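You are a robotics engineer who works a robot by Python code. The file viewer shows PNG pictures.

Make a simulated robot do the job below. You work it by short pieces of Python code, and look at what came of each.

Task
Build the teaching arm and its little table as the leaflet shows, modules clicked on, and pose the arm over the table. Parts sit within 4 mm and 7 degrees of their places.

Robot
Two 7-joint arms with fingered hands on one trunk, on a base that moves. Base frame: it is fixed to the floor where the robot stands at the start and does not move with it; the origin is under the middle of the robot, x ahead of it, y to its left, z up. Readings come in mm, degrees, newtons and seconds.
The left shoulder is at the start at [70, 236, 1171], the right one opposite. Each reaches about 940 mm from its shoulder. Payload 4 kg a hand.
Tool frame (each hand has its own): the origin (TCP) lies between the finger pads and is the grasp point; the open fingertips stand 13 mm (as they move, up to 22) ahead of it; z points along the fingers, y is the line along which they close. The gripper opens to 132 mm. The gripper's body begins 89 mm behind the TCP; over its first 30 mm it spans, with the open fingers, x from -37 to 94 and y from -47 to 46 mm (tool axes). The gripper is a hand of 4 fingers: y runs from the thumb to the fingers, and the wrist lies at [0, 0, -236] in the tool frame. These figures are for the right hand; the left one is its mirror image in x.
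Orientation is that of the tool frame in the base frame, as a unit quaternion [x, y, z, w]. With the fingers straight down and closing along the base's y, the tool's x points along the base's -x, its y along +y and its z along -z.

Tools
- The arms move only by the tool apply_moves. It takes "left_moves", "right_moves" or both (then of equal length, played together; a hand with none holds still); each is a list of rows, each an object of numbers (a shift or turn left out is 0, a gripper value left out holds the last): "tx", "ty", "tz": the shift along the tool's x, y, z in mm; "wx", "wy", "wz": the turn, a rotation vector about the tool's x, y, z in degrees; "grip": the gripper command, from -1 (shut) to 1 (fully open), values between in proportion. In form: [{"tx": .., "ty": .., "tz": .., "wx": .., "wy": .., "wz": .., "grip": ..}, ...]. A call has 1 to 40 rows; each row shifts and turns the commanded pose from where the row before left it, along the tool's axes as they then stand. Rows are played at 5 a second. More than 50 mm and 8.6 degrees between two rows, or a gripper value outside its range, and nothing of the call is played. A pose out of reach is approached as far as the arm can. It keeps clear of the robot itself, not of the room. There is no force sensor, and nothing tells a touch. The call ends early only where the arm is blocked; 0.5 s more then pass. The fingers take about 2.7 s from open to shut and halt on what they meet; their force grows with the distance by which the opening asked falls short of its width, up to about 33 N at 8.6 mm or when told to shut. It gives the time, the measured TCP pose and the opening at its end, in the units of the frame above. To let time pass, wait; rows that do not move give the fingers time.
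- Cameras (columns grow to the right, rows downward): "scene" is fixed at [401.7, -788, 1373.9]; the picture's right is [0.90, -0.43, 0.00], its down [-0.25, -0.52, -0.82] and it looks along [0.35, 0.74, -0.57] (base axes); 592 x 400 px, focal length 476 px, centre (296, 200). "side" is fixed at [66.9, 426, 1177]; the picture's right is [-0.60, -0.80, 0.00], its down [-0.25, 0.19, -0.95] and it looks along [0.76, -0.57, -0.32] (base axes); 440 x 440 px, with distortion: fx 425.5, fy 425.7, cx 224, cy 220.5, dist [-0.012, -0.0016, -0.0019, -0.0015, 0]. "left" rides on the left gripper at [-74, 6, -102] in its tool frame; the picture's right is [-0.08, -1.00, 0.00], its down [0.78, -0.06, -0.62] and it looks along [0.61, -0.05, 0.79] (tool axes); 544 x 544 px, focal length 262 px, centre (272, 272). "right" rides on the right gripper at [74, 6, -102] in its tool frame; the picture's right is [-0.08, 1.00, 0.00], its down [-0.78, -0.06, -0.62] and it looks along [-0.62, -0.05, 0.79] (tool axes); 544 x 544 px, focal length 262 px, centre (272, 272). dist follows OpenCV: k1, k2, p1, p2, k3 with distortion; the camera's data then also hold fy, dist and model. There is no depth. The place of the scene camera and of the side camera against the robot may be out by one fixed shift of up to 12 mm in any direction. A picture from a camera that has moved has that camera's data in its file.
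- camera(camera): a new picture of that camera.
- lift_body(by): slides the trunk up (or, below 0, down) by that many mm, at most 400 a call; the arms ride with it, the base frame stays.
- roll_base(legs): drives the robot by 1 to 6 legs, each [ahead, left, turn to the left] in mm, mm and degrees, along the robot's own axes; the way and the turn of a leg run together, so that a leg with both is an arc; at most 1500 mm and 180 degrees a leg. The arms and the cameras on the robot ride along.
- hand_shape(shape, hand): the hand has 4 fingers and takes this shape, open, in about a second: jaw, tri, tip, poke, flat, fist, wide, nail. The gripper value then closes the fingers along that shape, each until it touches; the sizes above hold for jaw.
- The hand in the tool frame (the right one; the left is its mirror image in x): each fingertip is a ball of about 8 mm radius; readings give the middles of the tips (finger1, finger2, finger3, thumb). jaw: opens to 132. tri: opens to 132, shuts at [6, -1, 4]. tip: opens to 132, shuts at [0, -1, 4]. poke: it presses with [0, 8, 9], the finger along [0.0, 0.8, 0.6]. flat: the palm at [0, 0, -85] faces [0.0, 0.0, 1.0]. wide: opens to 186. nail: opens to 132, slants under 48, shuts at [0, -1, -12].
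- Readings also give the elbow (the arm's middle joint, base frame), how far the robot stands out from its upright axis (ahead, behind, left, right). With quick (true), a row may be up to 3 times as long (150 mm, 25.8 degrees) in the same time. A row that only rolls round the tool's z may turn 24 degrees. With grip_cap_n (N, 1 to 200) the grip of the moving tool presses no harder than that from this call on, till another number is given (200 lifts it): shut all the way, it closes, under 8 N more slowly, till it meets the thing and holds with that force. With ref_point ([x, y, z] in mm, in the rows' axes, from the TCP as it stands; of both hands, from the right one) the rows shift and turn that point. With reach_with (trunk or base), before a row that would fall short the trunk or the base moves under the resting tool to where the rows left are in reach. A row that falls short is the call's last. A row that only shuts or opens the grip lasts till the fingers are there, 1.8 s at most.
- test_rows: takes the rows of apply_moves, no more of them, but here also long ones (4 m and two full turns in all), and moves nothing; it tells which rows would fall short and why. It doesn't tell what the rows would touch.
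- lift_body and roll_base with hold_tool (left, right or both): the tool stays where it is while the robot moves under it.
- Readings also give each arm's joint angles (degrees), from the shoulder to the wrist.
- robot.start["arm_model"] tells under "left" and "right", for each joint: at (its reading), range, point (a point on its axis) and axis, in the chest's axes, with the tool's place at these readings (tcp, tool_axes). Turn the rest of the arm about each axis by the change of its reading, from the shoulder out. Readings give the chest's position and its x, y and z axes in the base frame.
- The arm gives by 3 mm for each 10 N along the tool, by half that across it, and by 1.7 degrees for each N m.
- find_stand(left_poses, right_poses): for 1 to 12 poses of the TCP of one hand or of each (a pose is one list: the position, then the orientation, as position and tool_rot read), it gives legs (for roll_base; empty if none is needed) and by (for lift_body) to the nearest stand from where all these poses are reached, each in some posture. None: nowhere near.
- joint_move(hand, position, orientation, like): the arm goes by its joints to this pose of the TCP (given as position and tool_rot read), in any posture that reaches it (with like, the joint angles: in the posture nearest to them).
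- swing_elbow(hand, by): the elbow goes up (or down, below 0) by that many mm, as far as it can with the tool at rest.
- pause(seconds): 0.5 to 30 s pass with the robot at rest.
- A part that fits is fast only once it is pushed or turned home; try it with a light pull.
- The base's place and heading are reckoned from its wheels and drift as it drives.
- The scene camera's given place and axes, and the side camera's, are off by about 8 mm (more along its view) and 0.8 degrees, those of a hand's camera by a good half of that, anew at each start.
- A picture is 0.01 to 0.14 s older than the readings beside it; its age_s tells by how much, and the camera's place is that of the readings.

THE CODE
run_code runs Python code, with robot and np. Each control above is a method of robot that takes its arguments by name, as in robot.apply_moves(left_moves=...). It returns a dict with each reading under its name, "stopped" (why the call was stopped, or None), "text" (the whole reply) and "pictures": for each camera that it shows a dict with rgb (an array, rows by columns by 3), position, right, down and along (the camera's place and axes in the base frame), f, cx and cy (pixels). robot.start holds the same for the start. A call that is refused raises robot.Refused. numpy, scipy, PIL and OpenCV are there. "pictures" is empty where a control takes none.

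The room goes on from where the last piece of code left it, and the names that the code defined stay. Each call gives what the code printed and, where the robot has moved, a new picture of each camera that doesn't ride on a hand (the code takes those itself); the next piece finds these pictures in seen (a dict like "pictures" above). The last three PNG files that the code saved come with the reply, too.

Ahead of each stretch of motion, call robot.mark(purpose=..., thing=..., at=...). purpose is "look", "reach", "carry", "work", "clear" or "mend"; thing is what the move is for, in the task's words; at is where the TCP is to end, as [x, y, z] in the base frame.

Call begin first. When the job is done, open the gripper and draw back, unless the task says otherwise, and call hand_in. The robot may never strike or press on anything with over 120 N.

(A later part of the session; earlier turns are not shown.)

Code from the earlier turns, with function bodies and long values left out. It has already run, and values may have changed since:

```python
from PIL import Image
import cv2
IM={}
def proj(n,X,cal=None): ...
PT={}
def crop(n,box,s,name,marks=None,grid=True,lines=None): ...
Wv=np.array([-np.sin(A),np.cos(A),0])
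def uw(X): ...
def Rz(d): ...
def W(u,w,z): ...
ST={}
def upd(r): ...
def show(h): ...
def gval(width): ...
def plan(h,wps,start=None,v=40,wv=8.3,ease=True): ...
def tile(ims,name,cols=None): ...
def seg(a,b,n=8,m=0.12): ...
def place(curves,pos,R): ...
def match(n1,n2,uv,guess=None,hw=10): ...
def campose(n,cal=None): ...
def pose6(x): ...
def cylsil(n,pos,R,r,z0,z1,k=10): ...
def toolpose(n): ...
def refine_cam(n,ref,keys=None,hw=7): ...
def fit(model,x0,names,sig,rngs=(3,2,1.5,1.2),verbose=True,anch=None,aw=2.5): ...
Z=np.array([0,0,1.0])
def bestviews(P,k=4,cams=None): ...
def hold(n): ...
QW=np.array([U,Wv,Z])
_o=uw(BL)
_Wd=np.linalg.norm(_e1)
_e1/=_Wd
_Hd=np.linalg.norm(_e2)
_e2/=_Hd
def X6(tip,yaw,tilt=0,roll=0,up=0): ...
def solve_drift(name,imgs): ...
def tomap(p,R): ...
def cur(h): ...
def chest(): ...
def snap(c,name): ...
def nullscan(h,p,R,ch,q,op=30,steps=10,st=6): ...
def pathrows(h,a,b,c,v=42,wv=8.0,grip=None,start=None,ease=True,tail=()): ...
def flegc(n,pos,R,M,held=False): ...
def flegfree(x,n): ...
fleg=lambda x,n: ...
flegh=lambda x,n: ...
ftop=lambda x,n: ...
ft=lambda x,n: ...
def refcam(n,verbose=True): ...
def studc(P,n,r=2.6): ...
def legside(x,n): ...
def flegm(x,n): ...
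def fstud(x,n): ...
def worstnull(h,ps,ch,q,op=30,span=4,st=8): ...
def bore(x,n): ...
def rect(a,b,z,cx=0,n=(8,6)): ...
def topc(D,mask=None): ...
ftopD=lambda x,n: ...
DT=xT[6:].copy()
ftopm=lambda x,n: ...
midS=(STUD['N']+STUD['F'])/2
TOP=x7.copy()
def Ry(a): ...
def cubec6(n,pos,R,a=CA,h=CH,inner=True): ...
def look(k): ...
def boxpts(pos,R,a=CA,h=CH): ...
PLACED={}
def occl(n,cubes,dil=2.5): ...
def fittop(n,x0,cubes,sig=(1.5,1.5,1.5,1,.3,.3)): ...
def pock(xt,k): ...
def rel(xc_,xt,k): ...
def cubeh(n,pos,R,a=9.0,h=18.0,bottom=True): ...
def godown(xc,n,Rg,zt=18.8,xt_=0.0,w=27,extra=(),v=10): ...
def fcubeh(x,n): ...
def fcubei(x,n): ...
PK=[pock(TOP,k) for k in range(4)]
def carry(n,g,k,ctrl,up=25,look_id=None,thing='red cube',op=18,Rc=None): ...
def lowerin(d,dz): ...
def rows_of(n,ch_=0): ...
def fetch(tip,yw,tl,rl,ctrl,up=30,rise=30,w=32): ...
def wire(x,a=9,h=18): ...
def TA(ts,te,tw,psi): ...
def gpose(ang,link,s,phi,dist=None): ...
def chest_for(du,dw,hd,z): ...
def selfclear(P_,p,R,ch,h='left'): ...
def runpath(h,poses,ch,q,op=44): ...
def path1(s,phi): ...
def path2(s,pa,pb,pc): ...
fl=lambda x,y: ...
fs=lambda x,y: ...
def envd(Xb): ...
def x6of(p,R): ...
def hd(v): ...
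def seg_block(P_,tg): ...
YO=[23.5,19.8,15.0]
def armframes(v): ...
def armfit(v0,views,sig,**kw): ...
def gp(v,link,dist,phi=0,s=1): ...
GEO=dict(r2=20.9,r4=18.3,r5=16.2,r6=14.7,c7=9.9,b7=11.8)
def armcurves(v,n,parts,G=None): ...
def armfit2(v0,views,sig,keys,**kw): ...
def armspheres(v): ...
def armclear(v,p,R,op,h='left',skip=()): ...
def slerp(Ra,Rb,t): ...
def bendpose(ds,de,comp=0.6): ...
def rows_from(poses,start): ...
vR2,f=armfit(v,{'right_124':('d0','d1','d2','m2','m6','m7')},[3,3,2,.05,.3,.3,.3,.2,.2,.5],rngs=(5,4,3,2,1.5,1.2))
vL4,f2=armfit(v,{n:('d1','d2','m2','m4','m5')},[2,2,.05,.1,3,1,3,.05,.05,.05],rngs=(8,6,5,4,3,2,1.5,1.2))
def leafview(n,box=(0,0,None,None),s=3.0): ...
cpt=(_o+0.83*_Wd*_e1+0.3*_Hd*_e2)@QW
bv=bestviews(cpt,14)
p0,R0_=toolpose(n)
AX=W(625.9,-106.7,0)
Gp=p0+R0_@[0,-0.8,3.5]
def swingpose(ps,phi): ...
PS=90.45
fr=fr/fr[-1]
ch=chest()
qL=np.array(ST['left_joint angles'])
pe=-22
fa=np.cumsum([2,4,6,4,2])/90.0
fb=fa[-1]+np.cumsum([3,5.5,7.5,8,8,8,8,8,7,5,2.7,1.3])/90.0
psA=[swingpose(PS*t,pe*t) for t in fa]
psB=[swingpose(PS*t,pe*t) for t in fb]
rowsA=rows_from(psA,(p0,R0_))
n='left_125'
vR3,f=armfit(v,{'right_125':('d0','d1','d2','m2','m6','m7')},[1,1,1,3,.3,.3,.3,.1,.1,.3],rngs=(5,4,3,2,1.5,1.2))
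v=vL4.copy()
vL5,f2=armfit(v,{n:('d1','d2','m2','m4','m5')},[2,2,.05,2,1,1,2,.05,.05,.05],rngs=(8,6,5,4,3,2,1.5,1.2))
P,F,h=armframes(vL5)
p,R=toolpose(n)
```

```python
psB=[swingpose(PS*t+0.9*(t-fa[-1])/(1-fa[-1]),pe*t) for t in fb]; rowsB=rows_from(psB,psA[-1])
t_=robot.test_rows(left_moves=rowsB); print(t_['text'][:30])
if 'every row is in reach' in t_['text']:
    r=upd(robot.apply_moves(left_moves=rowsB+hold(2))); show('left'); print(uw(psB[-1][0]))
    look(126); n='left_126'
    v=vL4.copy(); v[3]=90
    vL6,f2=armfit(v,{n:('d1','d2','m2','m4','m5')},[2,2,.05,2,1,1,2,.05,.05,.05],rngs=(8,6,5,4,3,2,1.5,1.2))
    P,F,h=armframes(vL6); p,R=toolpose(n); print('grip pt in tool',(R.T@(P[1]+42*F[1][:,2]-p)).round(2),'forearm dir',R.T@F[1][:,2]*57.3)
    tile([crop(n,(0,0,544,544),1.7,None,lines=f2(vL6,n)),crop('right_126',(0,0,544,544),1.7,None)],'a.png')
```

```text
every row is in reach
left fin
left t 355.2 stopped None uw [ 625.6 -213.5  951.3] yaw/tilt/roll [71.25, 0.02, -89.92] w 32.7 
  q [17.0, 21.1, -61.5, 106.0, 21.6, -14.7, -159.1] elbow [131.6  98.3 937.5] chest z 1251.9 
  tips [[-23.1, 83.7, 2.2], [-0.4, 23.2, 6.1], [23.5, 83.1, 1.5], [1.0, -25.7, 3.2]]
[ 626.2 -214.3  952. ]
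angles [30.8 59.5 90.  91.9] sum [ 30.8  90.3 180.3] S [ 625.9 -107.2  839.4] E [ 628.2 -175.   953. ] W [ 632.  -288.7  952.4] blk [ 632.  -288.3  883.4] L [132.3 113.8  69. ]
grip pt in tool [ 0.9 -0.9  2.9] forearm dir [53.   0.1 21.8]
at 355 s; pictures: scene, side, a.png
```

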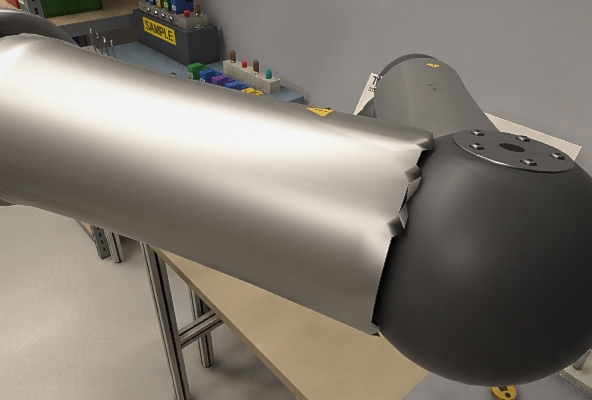

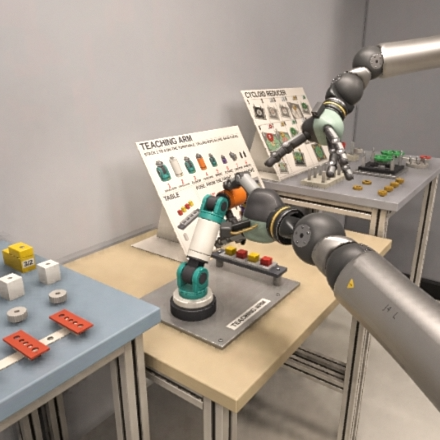

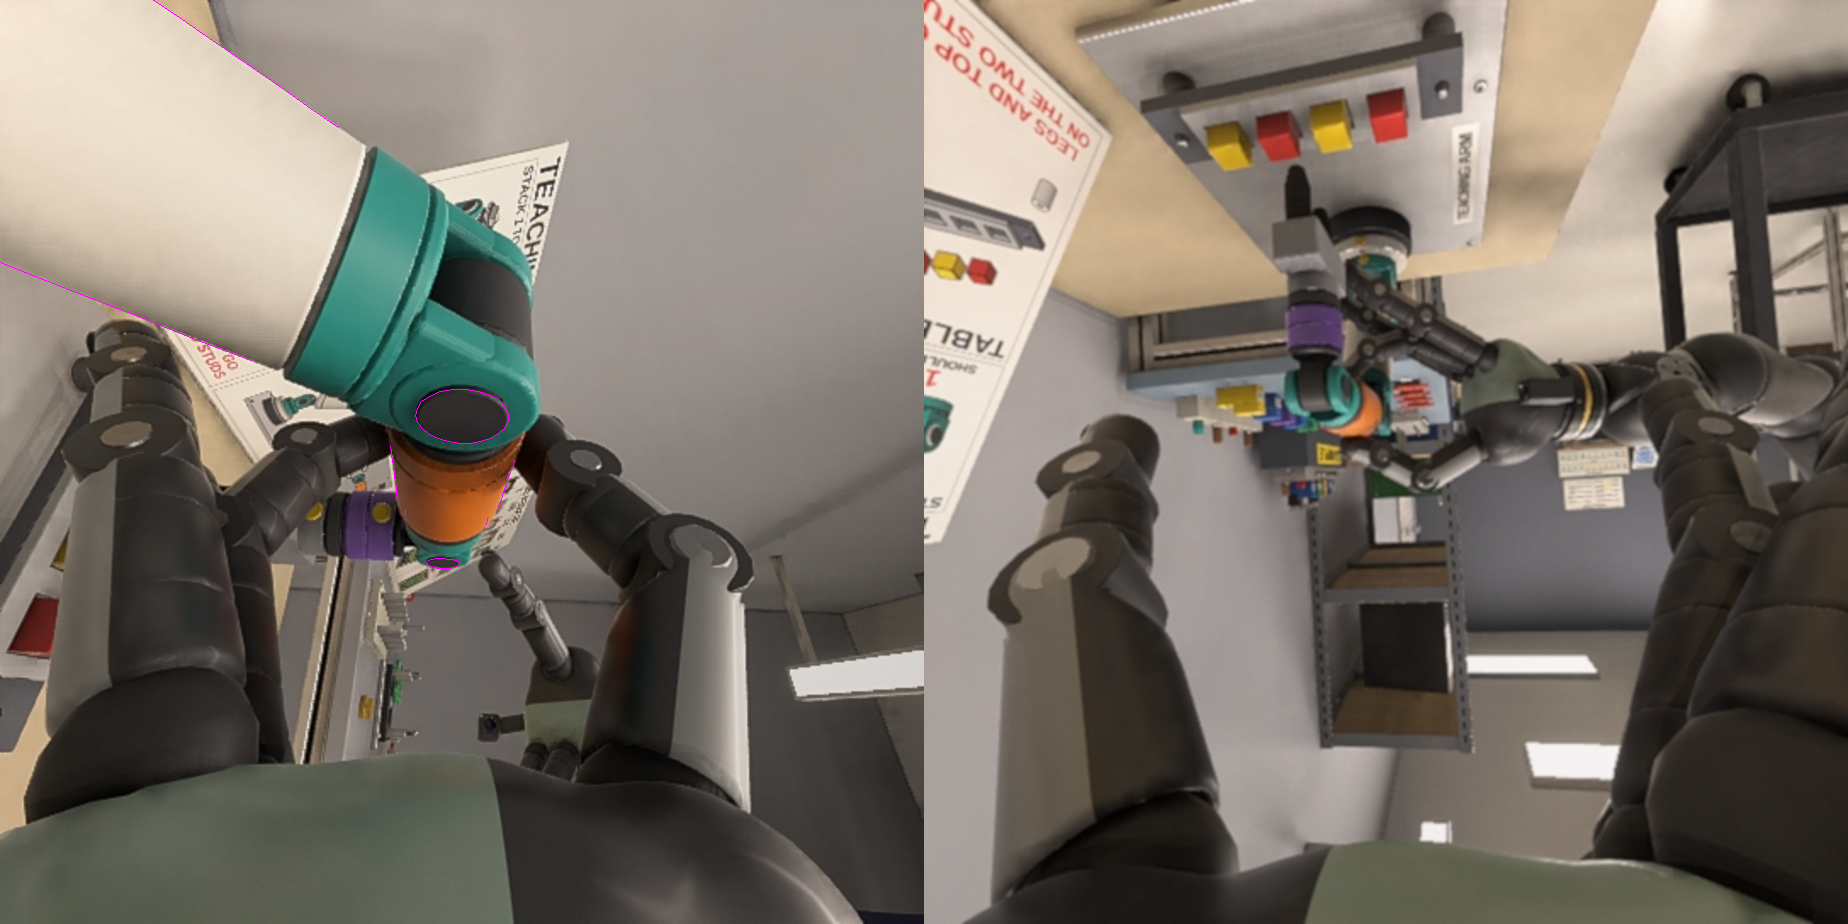

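```python
_ac0=armcurves
def armcurves(v,n,parts,G=None):
    G=G or GEO; C=_ac0(v,n,parts,G); P,F,h=armframes(v); o=F[2].T@(campose(n)[0]-P[2]); d7=v[9]
    if 'box' in parts:
        hs=np.array([25.3,11.8,9.9])-0.3; c=np.array([0,0,d7]); q=o-c; L=[]
        for ax in range(3):
            i,j=[k for k in range(3) if k!=ax]
            for si in (1,-1):
                for sj in (1,-1):
                    vi,vj=q[i]*si>hs[i],q[j]*sj>hs[j]
                    if vi or vj:
                        a_=np.zeros(3); a_[i]=si*hs[i]; a_[j]=sj*hs[j]; b_=a_.copy(); a_[ax]=-hs[ax]; b_[ax]=hs[ax]
                        if not(j==2 and sj==-1 and not vi) and not(i==2 and si==-1 and not vj): L.append(seg(c+a_,c+b_,8))
        C+=place(L,P[2],F[2])
    if 'm8' in parts:
        s=np.sign(o[0]) if abs(o[0])>abs(o[1]) else None
        for t in ((14,-14) if s is None else (14*s,)):
            b=P[2]+t*F[2][:,0]; C+=place(cylsil(n,b,F[2],6.2,d7+14,d7+27,6),b,F[2])
    return C
nr='right_126'; refine_cam(nr,'right_115',keys=['cFR','cNL','scNR','scNL','sNt','sFt'])
v=vL6.copy(); v[:4]=30.3,59.9,90,91; v[4:7]=W(625.9,-107,838.4); v[9]=69.5
vR4,f=armfit(v,{nr:('d2','m6','box','m8')},[.7,.7,.7,3,.2,.2,.2,.1,.1,.3],rngs=(5,4,3,2,1.5,1.2))
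vS,f3=armfit(v,{'side_126':('d0','d1','m2')},[2,.05,.05,3,1,1,1,.1,.1,.3],rngs=(3,2,1.5,1.2))
xt,ft=fittop(nr,TOP,[PLACED[k] for k in range(4)],sig=(1.5,1.5,1,1,.3,.3)) if 0 else (None,None)
print('table middle',uw(TOP[:3]),'studs mid',uw(midS))
tile([crop(nr,(160,40,310,270),4,None,lines=f(vR4,nr)),crop(nr,(160,40,310,270),4,None),crop('side_126',(160,170,270,330),5.5,None,lines=f3(vS,'side_126'))],'a.png')
```

```text
cam 4 [0.08, 0.3, 0.0, -0.05, 0.01, 0.0] res [0.9, 0.3, 0.0, 0.4]
angles [30.2 59.8 88.6 91.1] sum [ 30.2  90.1 178.7] S [ 625.8 -107.   838.4] E [ 627.1 -173.6  952.7] W [ 629.4 -287.4  952.5] blk [ 629.4 -289.   883. ] L [132.3 113.8  69.6]
angles [28.9 59.9 90.  87.8] sum [ 28.9  88.8 178.8] S [ 625.9 -107.2  839.9] E [ 623.4 -171.1  955.8] W [ 619.  -284.7  958.2] blk [ 618.9 -286.2  888.7] L [132.3 113.8  69.5]
table middle [ 628.3 -287.   801. ] studs mid [ 627.9 -285.7    0. ]
at 355 s; pictures: a.png
```

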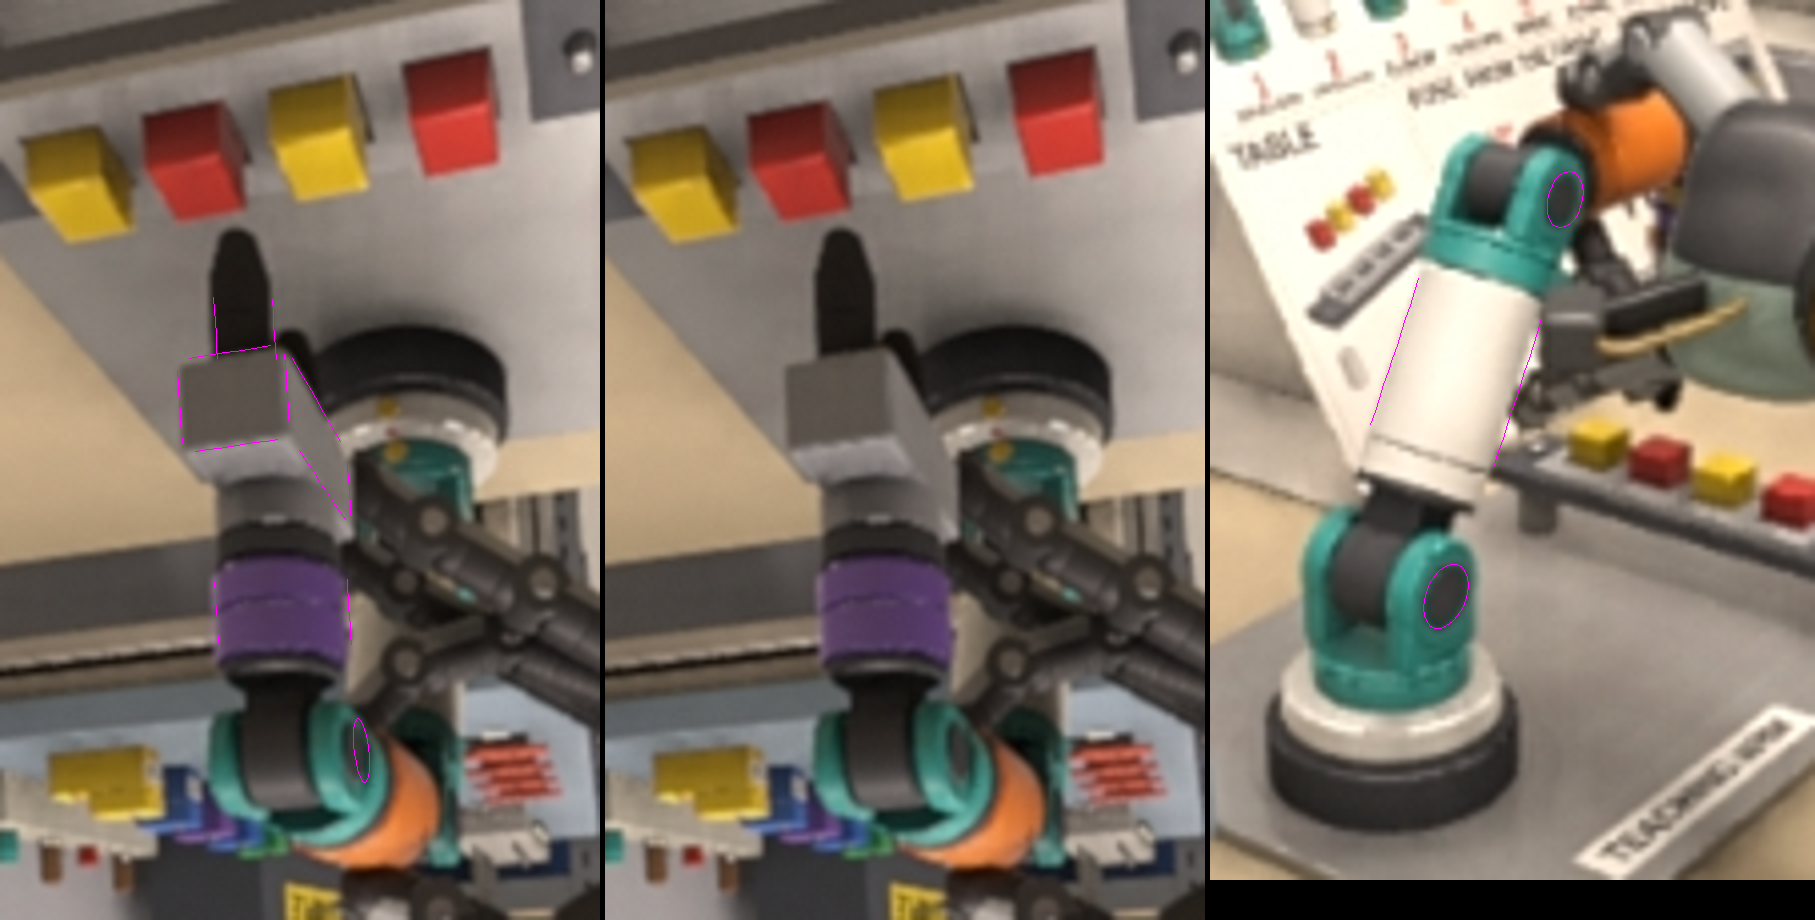

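```python
p,R=cur('left')
robot.mark(purpose='clear',thing='forearm of the teaching arm',at=(p-130*R[:,2]).round(1).tolist())
r=upd(robot.apply_moves(left_moves=[dict(grip=gval(62))],grip_cap_n=25)); show('left')
look(127); nr='right_127'; refine_cam(nr,'right_115',keys=['cFR','cNL','scNR','scNL','sNt','sFt'])
vR5,f=armfit(v,{nr:('d2','m6','box','m8')},[.7,.7,.7,3,.2,.2,.2,.1,.1,.3],rngs=(5,4,3,2,1.5,1.2))
n='left_127'; vL7,f2=armfit(vL6,{n:('d1','d2','m2','m4','m5')},[2,2,.05,2,1,1,2,.05,.05,.05],rngs=(6,5,4,3,2,1.5,1.2))
ch=chest(); qL=np.array(ST['left_joint angles']); p,R=cur('left')
for dist,up,dw_,yw in ((130,0,0,0),(150,30,0,0),(150,40,20,-8),(170,60,40,-10)):
    pe_=p-dist*R[:,2]+up*Z+dw_*Wv; Re_=Rz(yw)@R
    wps=[(p-15*R[:,2],R,gval(75),15),(p-45*R[:,2],R,gval(100),30),(pe_,Re_,1.0,35)]
    rows,ps=plan('left',wps); sc_,w,Qs=runpath('left',ps,ch,qL,op=80)
    print(dist,uw(pe_),robot.test_rows(left_moves=rows)['text'][:120].split('\n')[0],{k:v_ for k,v_ in w.items() if v_[0]<80},Qs[-1].round().astype(int).tolist(),[armclear(vL7,a_,b_,70)[0] for a_,b_ in ps])
```

```text
left t 357.5 stopped None uw [ 629.2 -213.4  950.6] yaw/tilt/roll [83.45, 0.01, -89.69] w 61.6 
  q [17.2, 21.2, -61.4, 105.8, 21.2, -14.7, -158.7] elbow [130.8 100.  936.8] chest z 1251.9 
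  tips [[-23.0, 101.7, -12.4], [0.4, 39.4, 4.8], [22.7, 101.2, -11.3], [0.1, -39.5, 3.5]]
cam 6 [0.15, -0.0, 0.24, -0.07, -0.03, 0.07] res [0.2, 0.1, 0.3, 0.2, 0.1, 0.3]
angles [30.2 60.5 90.2 91.4] sum [ 30.2  90.7 180.9] S [ 625.8 -107.   838.4] E [ 627.4 -173.6  952.7] W [ 630.2 -287.3  951.2] blk [ 630.1 -286.2  881.8] L [132.3 113.8  69.5]
angles [29.9 60.  90.  90.2] sum [ 29.9  89.9 179.9] S [ 628.  -108.5  838.6] E [ 628.3 -174.6  953.2] W [ 628.7 -288.3  953.4] blk [ 628.7 -288.5  884.4] L [132.3 113.8  69. ]
130 [ 507.6 -167.4  951.3] every row is in reach {'joint': (39, 'J7', 5), 'self': (78, '', 5), 'table': (72, 'hand20', 0)} [17, 41, -79, 123, 40, -13, -159] [15, 22, 36, 57, 72, 81]
150 [ 488.9 -160.3  981.5] every row is in reach {'joint': (31, 'J7', 6), 'self': (55, '', 6), 'table': (72, 'hand20', 0)} [15, 44, -77, 130, 40, -16, -162] [15, 22, 33, 52, 74, 90, 98]
150 [ 488.9 -140.3  991.5] every row is in reach {'joint': (39, 'J4', 6), 'table': (72, 'hand20', 0)} [20, 53, -74, 131, 28, -11, -149] [15, 22, 30, 48, 72, 89, 98]
170 [ 470.2 -113.2 1011.6] every row is in reach {'joint': (26, 'J4', 7), 'table': (72, 'hand20', 0)} [19, 62, -71, 135, 25, -8, -144] [15, 22, 28, 46, 70, 97, 115, 125]
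at 358 s; pictures: scene, side
```

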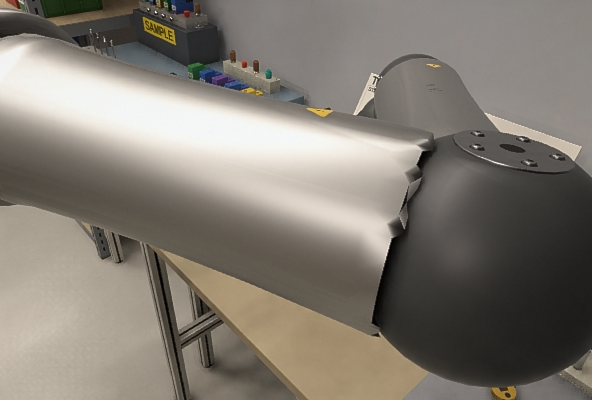

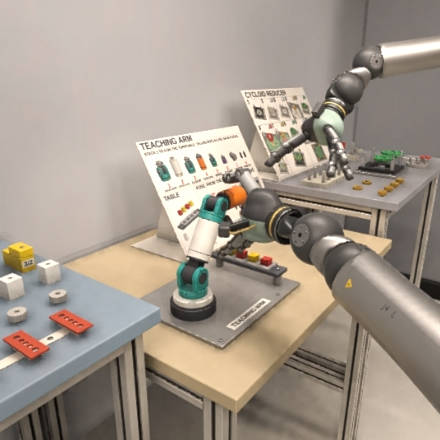

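```python
C=topc(DT); keep=[C[i] for i in (2,3,4,5,7,8,9,10,11)]
def topout(x,n):
    L,B,H,r_,F_,fh,pa,pp=DT
    K=[seg([-F_,-B,fh],[F_,-B,fh],20,0.03),seg([-L,-B,0],[-F_-2,-B,0],5),seg([F_+2,-B,0],[L,-B,0],5),seg([-L,-B,0],[-L,B,0],8),seg([L,-B,0],[L,B,0],8),seg([-L,B,0],[-F_-5,B,0],4),seg([F_+8,B,0],[L,B,0],4),seg([-L,-B,-8],[L,-B,-8],20,0.03),seg([-F_,-B,fh],[-F_,B,fh],8),seg([F_,-B,fh],[F_,B,fh],8)]
    return place(K,*pose6(x))
for nr in ('right_115','right_126','right_127'):
    xt=fit(topout,TOP,[nr],[1,1,.5,.3,.1,.1],verbose=False); print(nr,uw(xt[:3]),xt[3:].round(2))
a_,b_=proj('right_126',W(629,-312,883)),proj('right_127',W(629,-312,883))
for nm,P_ in dict(block=W(629,-312,883),finger=W(629,-300,848),wrist=W(629,-298,952),cube=PK[2]+12*Z,stud=PT['sNt'],tt=W(626,-145,790)).items():
    uv=proj('right_126',P_); print(nm,(match('right_126','right_127',uv,hw=9)-uv).round(2))
YO[2]=15.3
vR5,f=armfit(v,{nr:('d2','m6','box','m8')},[.3,.3,.3,3,.1,.1,.2,.1,.1,.3],rngs=(4,3,2,1.5,1.2))
tile([crop(nr,(110,10,330,270),4,None,lines=f(vR5,nr)+topout(xt,nr))],'a.png')
```

```text
right_115 [ 628.  -286.8  800.8] [17.4  0.  -0. ]
right_126 [ 628.2 -287.   801. ] [17.5  0.  -0. ]
right_127 [ 628.  -286.8  800.6] [17.5  0.   0. ]
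block [0.9 0.4]
finger [ 0.1 -0.3]
wrist [0.6 0.9]
cube [-0.4  0.9]
stud [-0.1  0.3]
tt [-6.8  3. ]
angles [30.3 60.2 90.6 91.4] sum [ 30.3  90.5 181.1] S [ 625.9 -107.   838.4] E [ 627.5 -173.8  952.6] W [ 630.4 -287.5  951.6] blk [ 630.3 -286.2  881.8] L [132.3 113.8  69.9]
at 358 s; pictures: a.png
```

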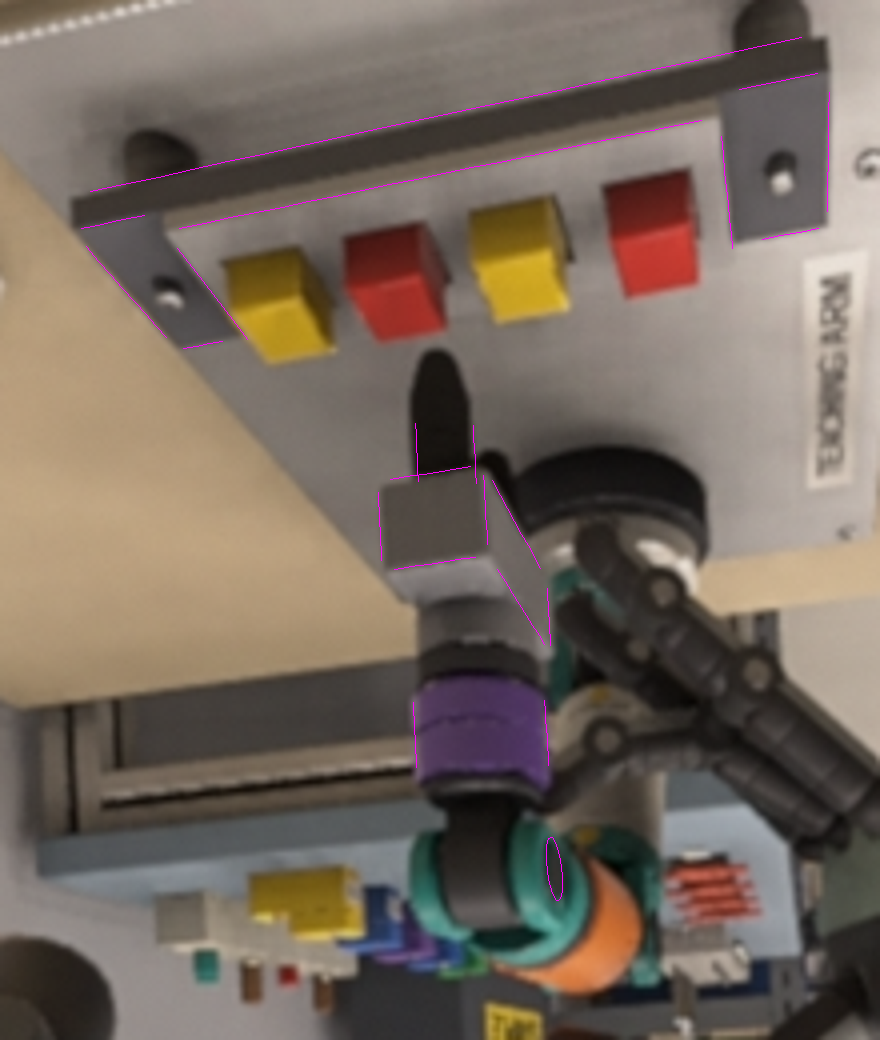

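```python
p,R=cur('left'); pe_=p-145*R[:,2]+30*Z+12*Wv; Re_=Rz(-6)@R
wps=[(p-15*R[:,2],R,gval(72),15),(p-45*R[:,2],R,gval(90),30),(pe_,Re_,1.0,35)]
rows,ps=plan('left',wps); t_=robot.test_rows(left_moves=rows); print(t_['text'][:25],[armclear(vL7,a_,b_,o_)[0] for (a_,b_),o_ in zip(ps,(72,85,100,115,132,132,132,132))])
robot.mark(purpose='clear',thing='forearm of the teaching arm',at=pe_.round(1).tolist())
r=upd(robot.apply_moves(left_moves=rows+hold(2))); show('left')
look(128)
tile([crop('left_128',(0,0,544,544),1.7,None),crop('right_128',(0,0,544,544),1.7,None),crop('side_128',(140,140,330,340),4.6,None)],'a.png',2)
```

```text
every row is in reach
lef [16, 22, 30, 47, 69, 84, 92]
left t 359.4 stopped None uw [ 490.5 -148.6  979.9] yaw/tilt/roll [60.92, 0.11, -89.66] w 131.7 
  q [6.1, 46.9, -60.4, 130.3, 21.8, -10.8, -155.5] elbow [ 24.  207.7 996.8] chest z 1251.9 
  tips [[-23.0, 101.7, -12.4], [-0.2, 73.0, 6.1], [22.7, 101.2, -11.3], [-0.1, -75.8, 3.7]]
at 359 s; pictures: scene, side, a.png
```

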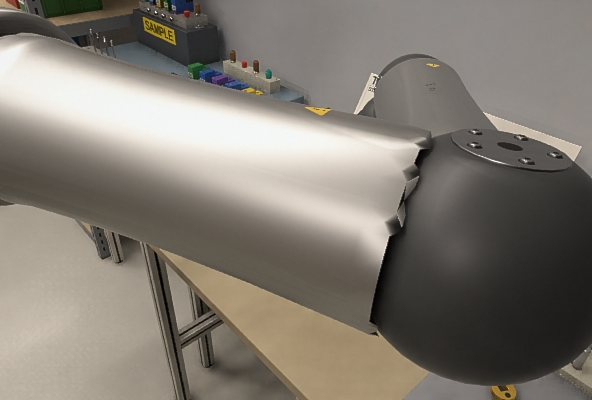

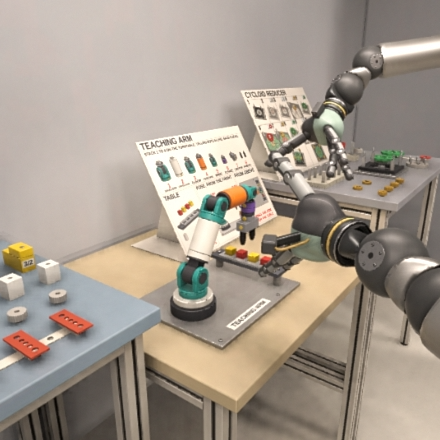

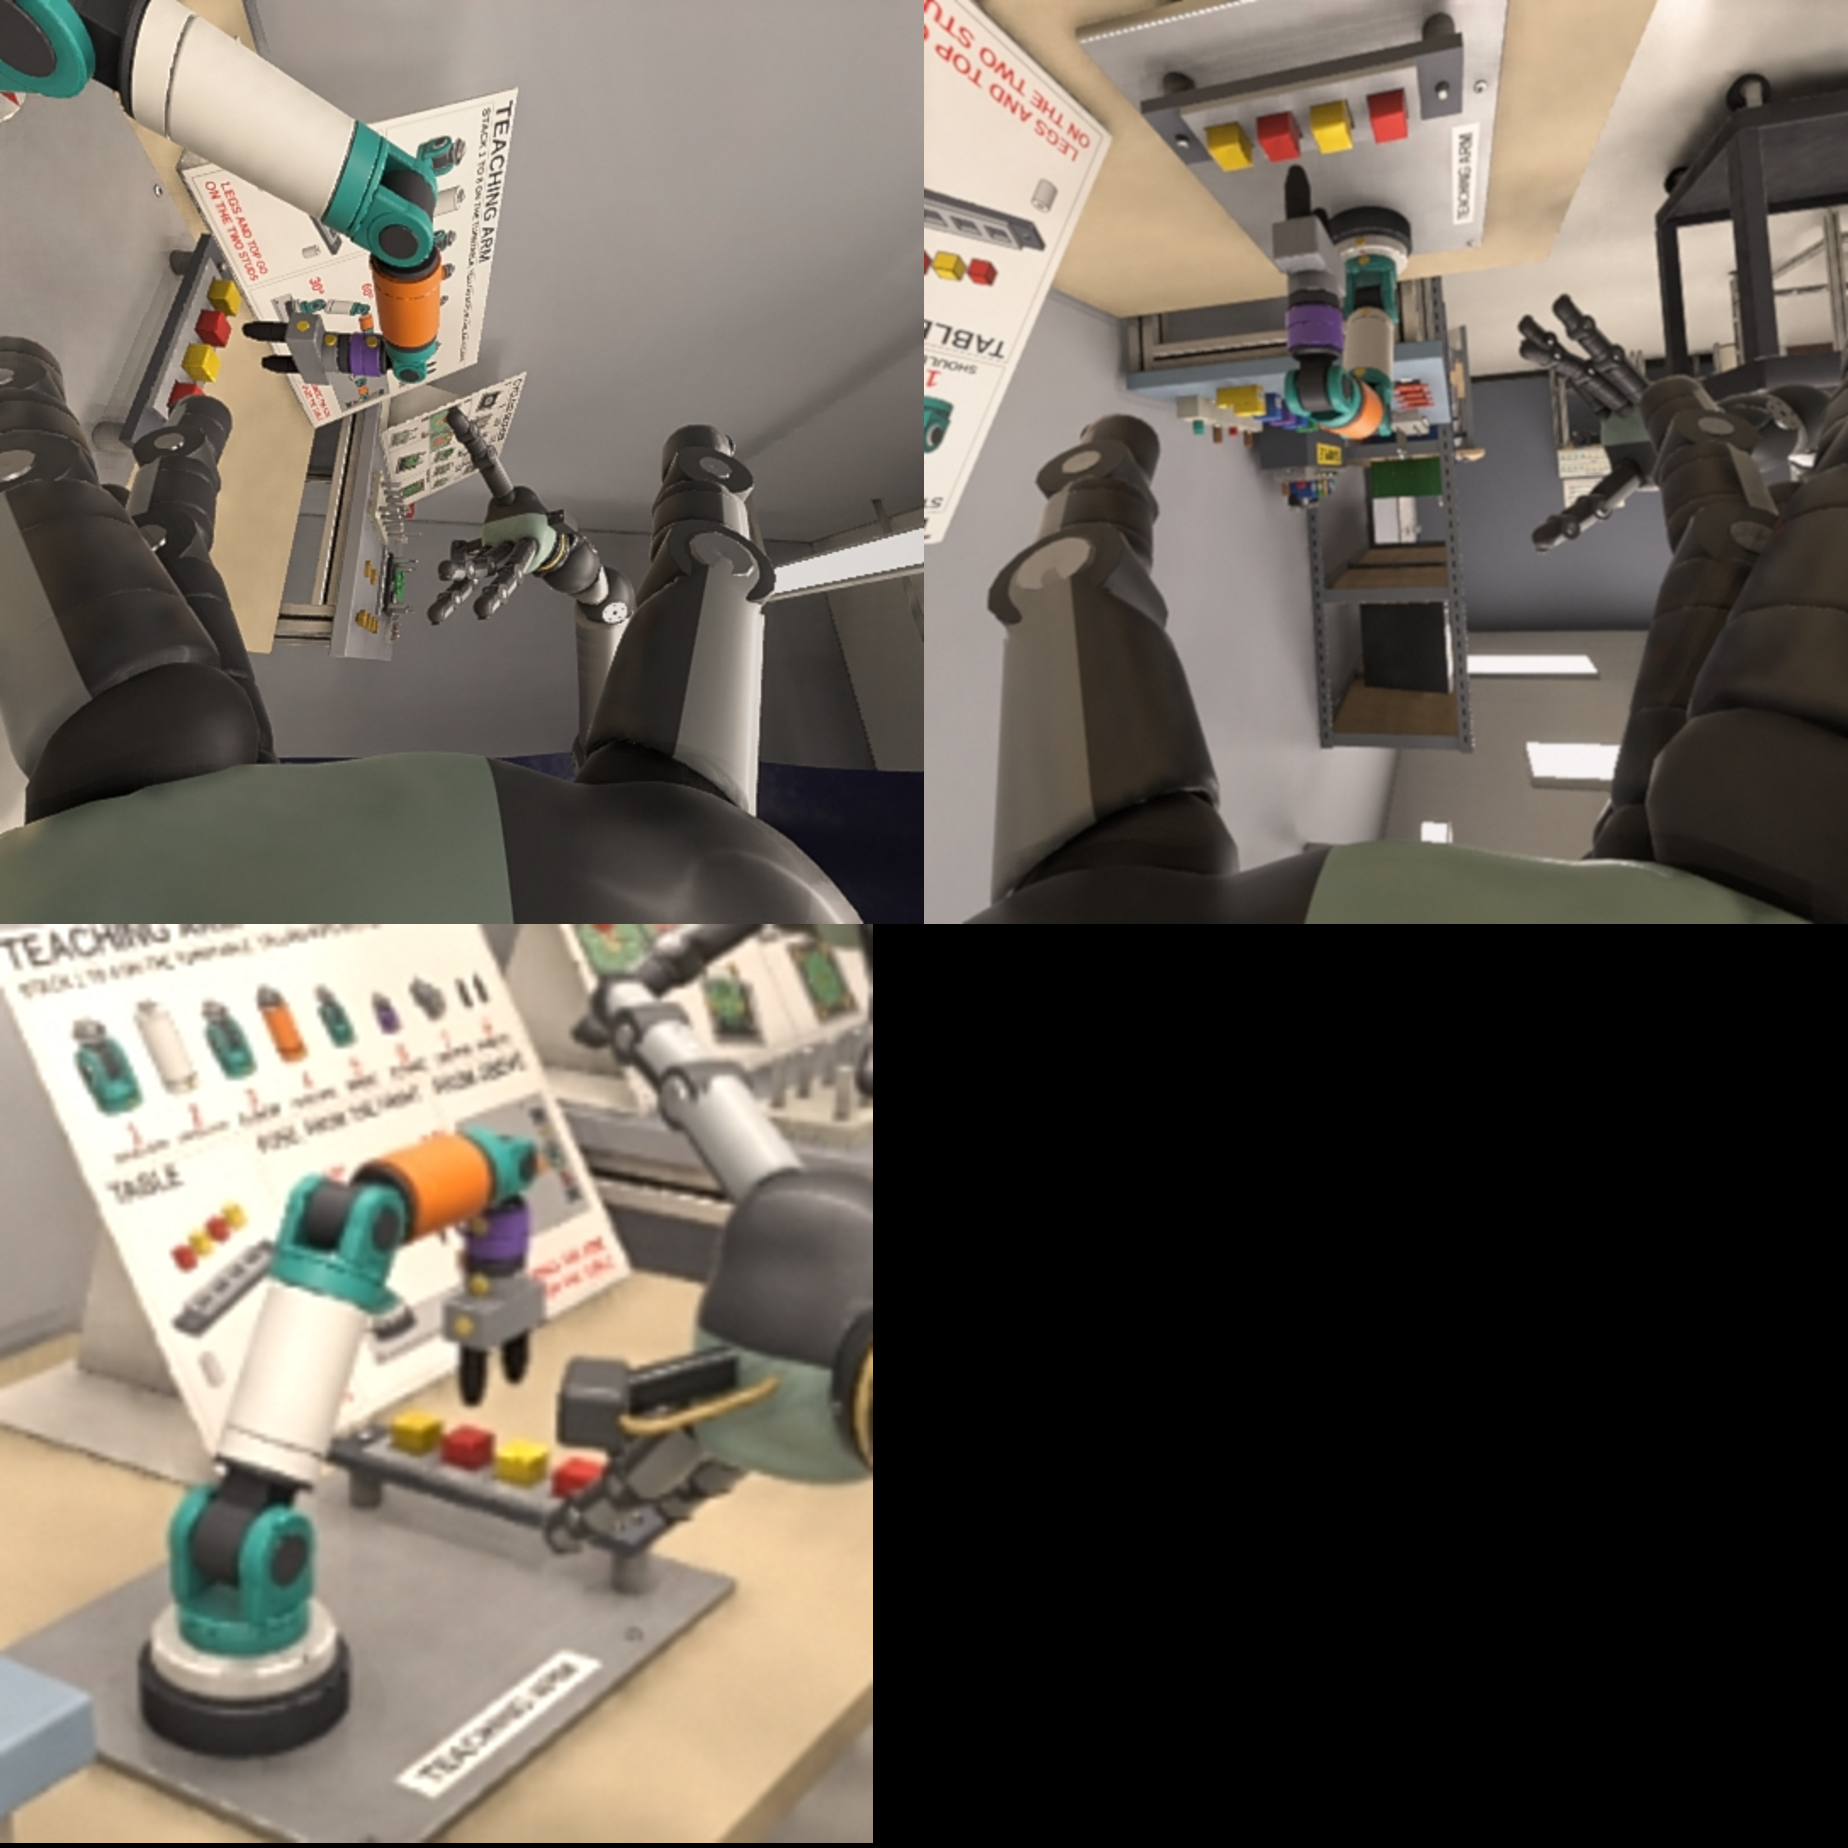

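```python
r=upd(robot.pause(seconds=4)); look(129)
nr,nl,ns='right_129','left_129','side_129'
refine_cam(nr,'right_115',keys=['cFR','cNL','scNR','scNL','sNt','sFt'])
for nm,P_ in dict(finger=W(630,-273,850),blk=W(630,-287,883),wrist=W(615,-287,952),cube=PK[2]+12*Z,shoulder=W(603,-107,838)).items():
    print(nm,[(match(c_+'_128',c_+'_129',proj(c_+'_128',P_),hw=7)-proj(c_+'_128',P_)).round(1).tolist() for c_ in ('left','side')])
v=np.r_[30,60,90,91,W(625.9,-107,838.4),132.3,113.8,69.7]
vl,fl_=armfit(v,{nl:('d0','d1','d2','m2','m4','m6','box')},[2,2,2,2,2,2,2,.1,.1,.3],rngs=(5,4,3,2,1.5,1.2))
vr,fr_=armfit(v,{nr:('d2','m6','box')},[.3,.3,.3,3,.1,.1,.2,.1,.1,.3],rngs=(4,3,2,1.5,1.2))
vs,fs_=armfit(v,{ns:('d0','d1','d2','m2','m4','m6','box')},[1,1,1,1,1,1,1,.1,.1,.3],rngs=(3,2,1.5,1.2))
for k in range(4):
    def fc(x,n):
        pos,R=pose6(x); o=R.T@(campose(n)[0]-pos); a,h=8.7,17.7
        return place([seg([-6,a,h],[6,a,h],8),seg([-6,-a,h],[6,-a,h],8),seg([a,-6,h],[a,6,h],6),seg([a,-a,6],[a,-a,16],5),seg([-a,a,10],[-a,a,16],4)],pos,R)
    x=fit(fc,PLACED[k],[nr],[1,.7,1.5,2,1,1],verbose=False,rngs=(2,1.5,1.2)); print('cube',k,(Rz(-TOP[3])@(x[:3]-PK[k])).round(1),(x[3:]-[TOP[3],0,0]).round(1))
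tile([crop(nl,(0,0,300,290),3.2,None,lines=fl_(vl,nl)),crop(nl,(40,120,200,290),5.4,None),crop(nr,(110,0,340,130),4.1,None),crop(ns,(200,215,300,290),7,None)],'a.png',2)
```

```text
cam 4 [0.1, 0.25, -0.02, -0.05, 0.01, -0.0] res [1.0, 0.6, 0.3, 0.4]
finger [[-0.3, 0.0], [-0.0, 0.0]]
blk [[-0.0, 0.1], [0.0, 0.0]]
wrist [[-0.1, 0.1], [0.0, 0.0]]
cube [[-0.1, 0.2], [-0.0, -0.0]]
shoulder [[-0.5, -0.7], [-0.0, -0.0]]
angles [30.3 60.1 90.7 91.3] sum [ 30.3  90.4 181.1] S [ 627.4 -108.7  836.9] E [ 628.9 -175.5  951.1] W [ 631.4 -289.3  950.3] blk [ 631.3 -287.9  880.4] L [132.3 113.8  69.9]
angles [30.2 60.3 91.3 91.5] sum [ 30.2  90.5 181.8] S [ 625.9 -107.   838.4] E [ 627.6 -173.5  952.8] W [ 630.5 -287.3  951.9] blk [ 630.4 -285.1  881.7] L [132.3 113.8  70.3]
angles [30.3 59.8 90.2 91.3] sum [ 30.3  90.2 180.4] S [ 626.4 -107.2  839.1] E [ 627.9 -174.   953.3] W [ 630.5 -287.7  953. ] blk [ 630.5 -287.2  882.1] L [132.3 113.8  70.8]
cube 0 [-0.2 -0.2 -1.3] [ 2.3  0.2 -0.4]
cube 1 [ 0.6 -0.3 -0.5] [1.3 1.3 0. ]
cube 2 [ 0.8 -0.3 -1.2] [ 0.5 -0.3 -0.2]
cube 3 [-0.2  0.  -0.7] [0.3 1.7 0. ]
at 363 s; pictures: scene, side, a.png
```

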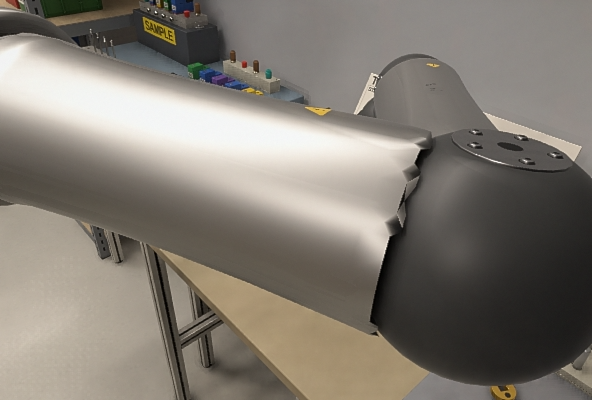

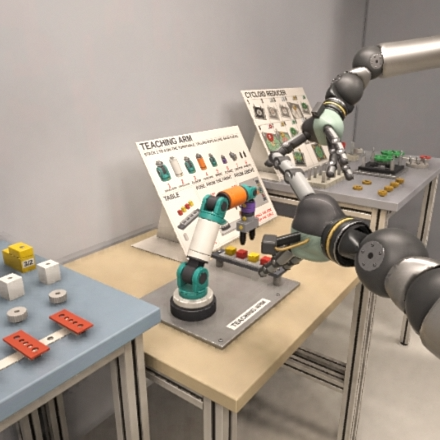

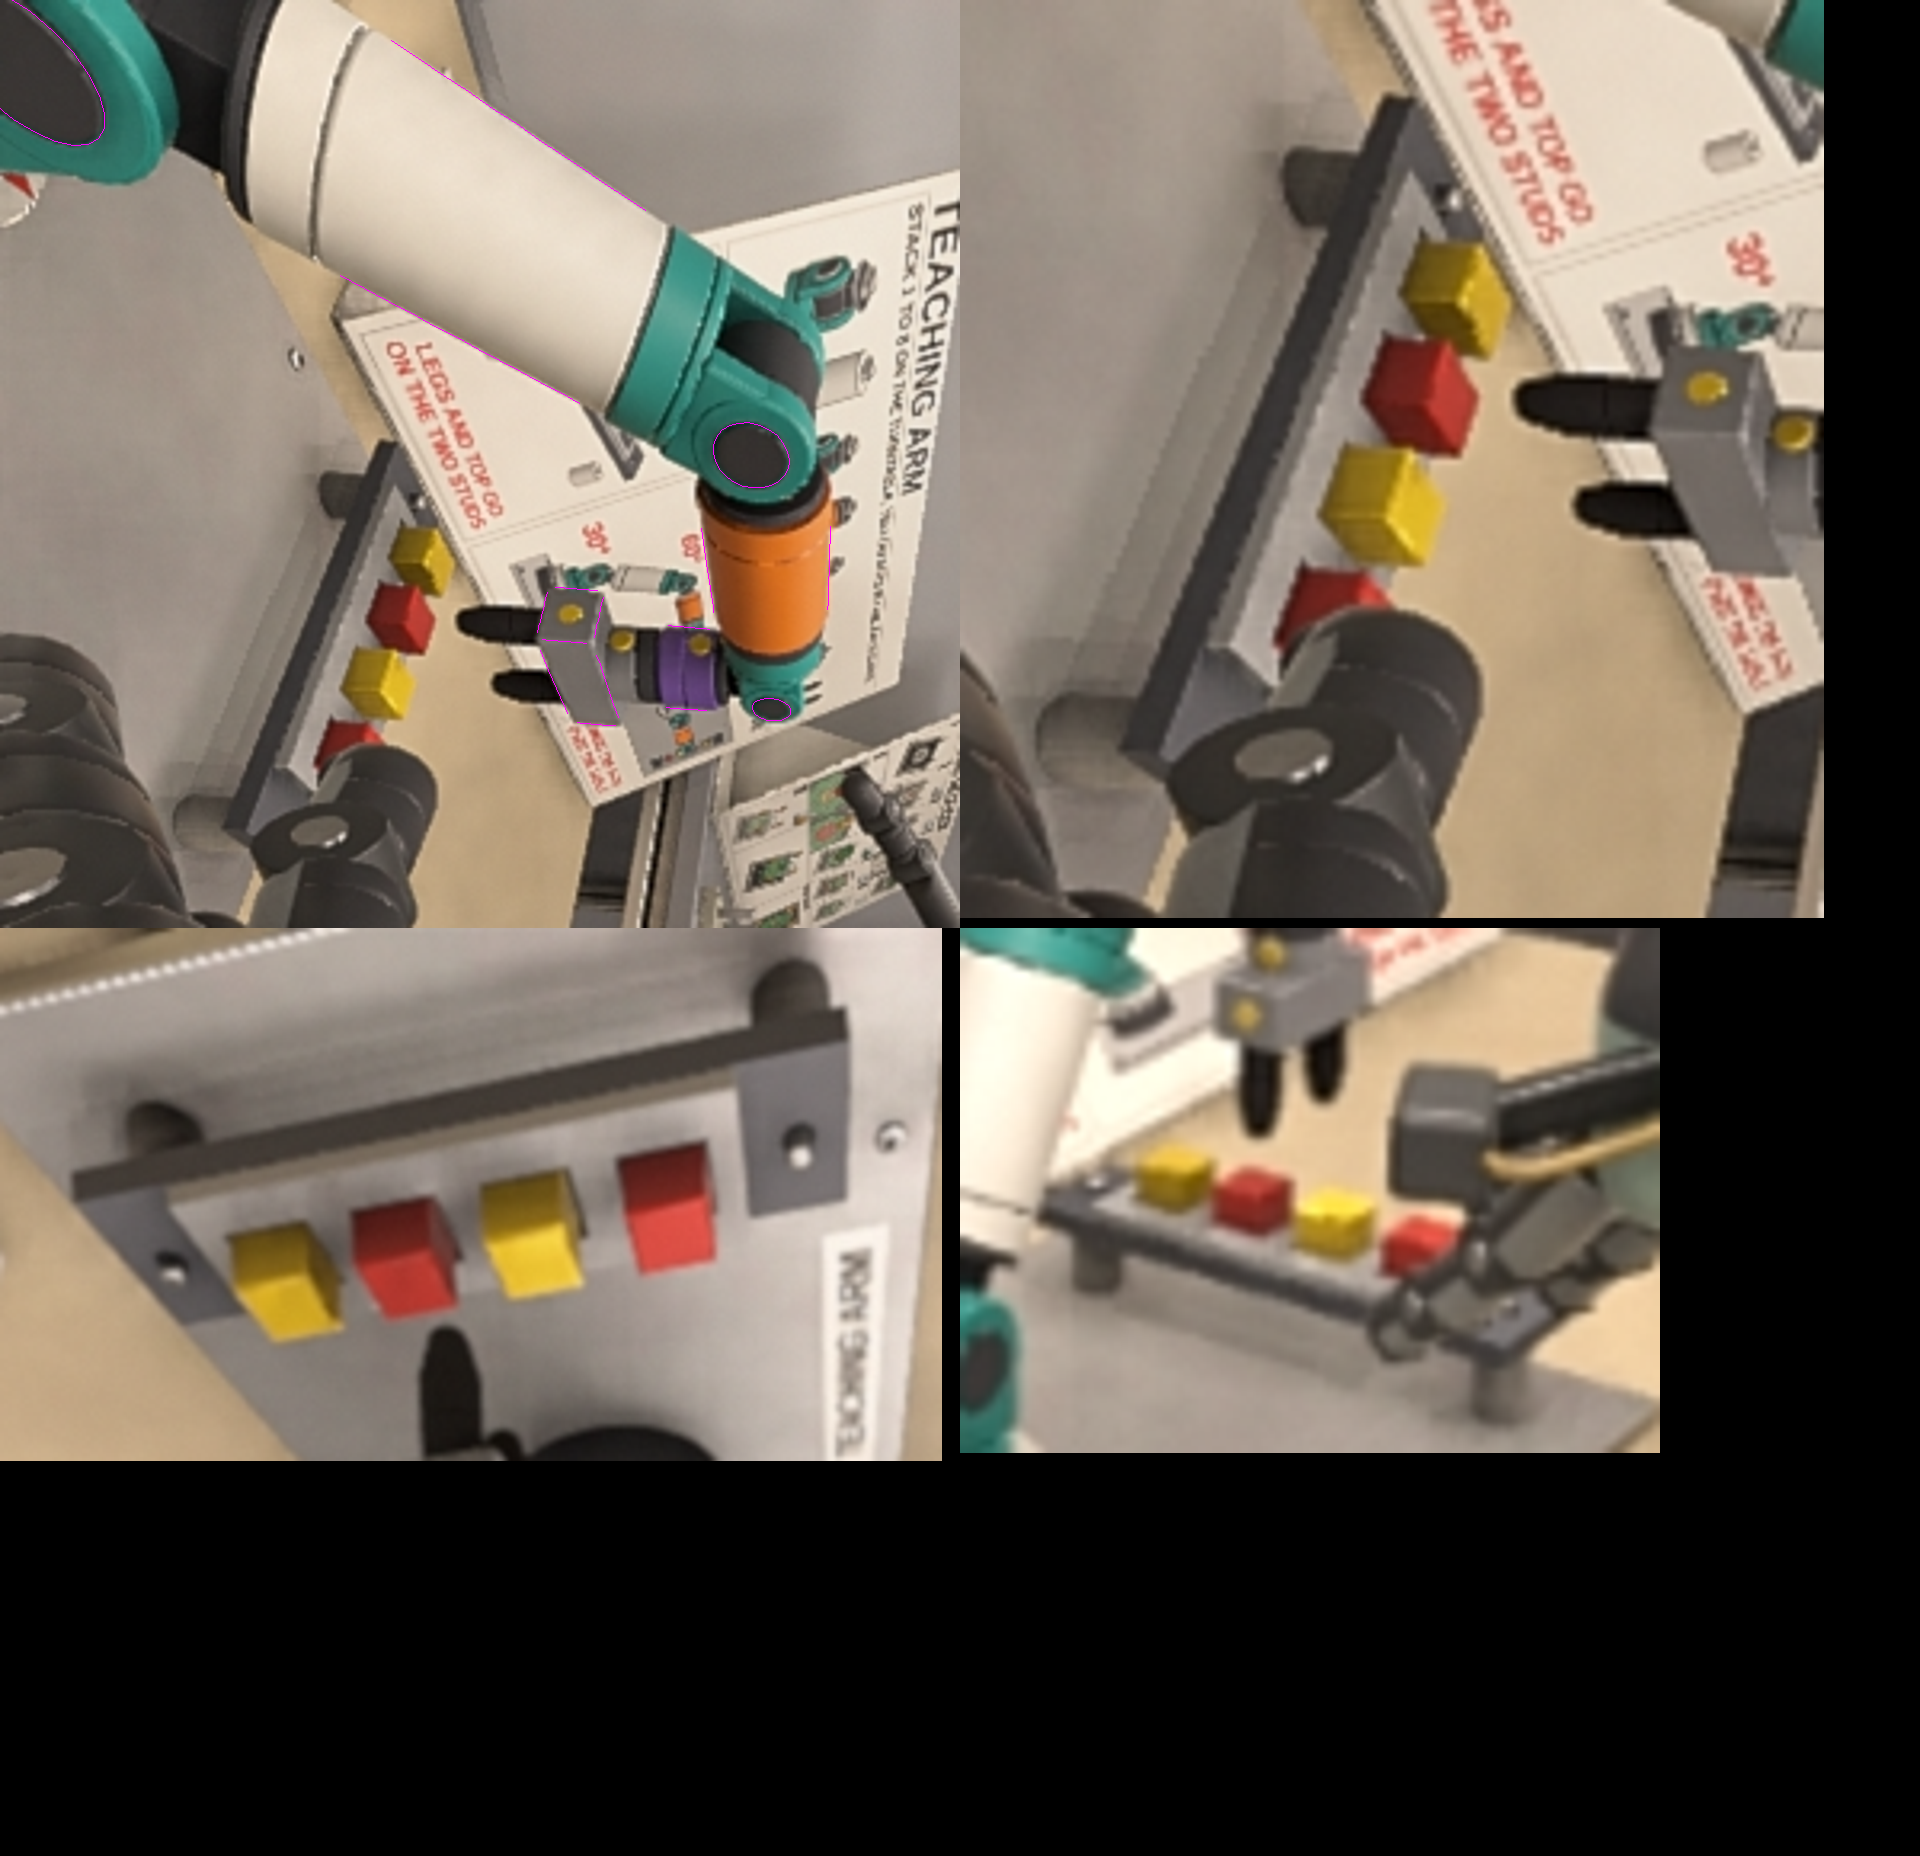

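Request:
hand_in()

```text
Handed in.
```

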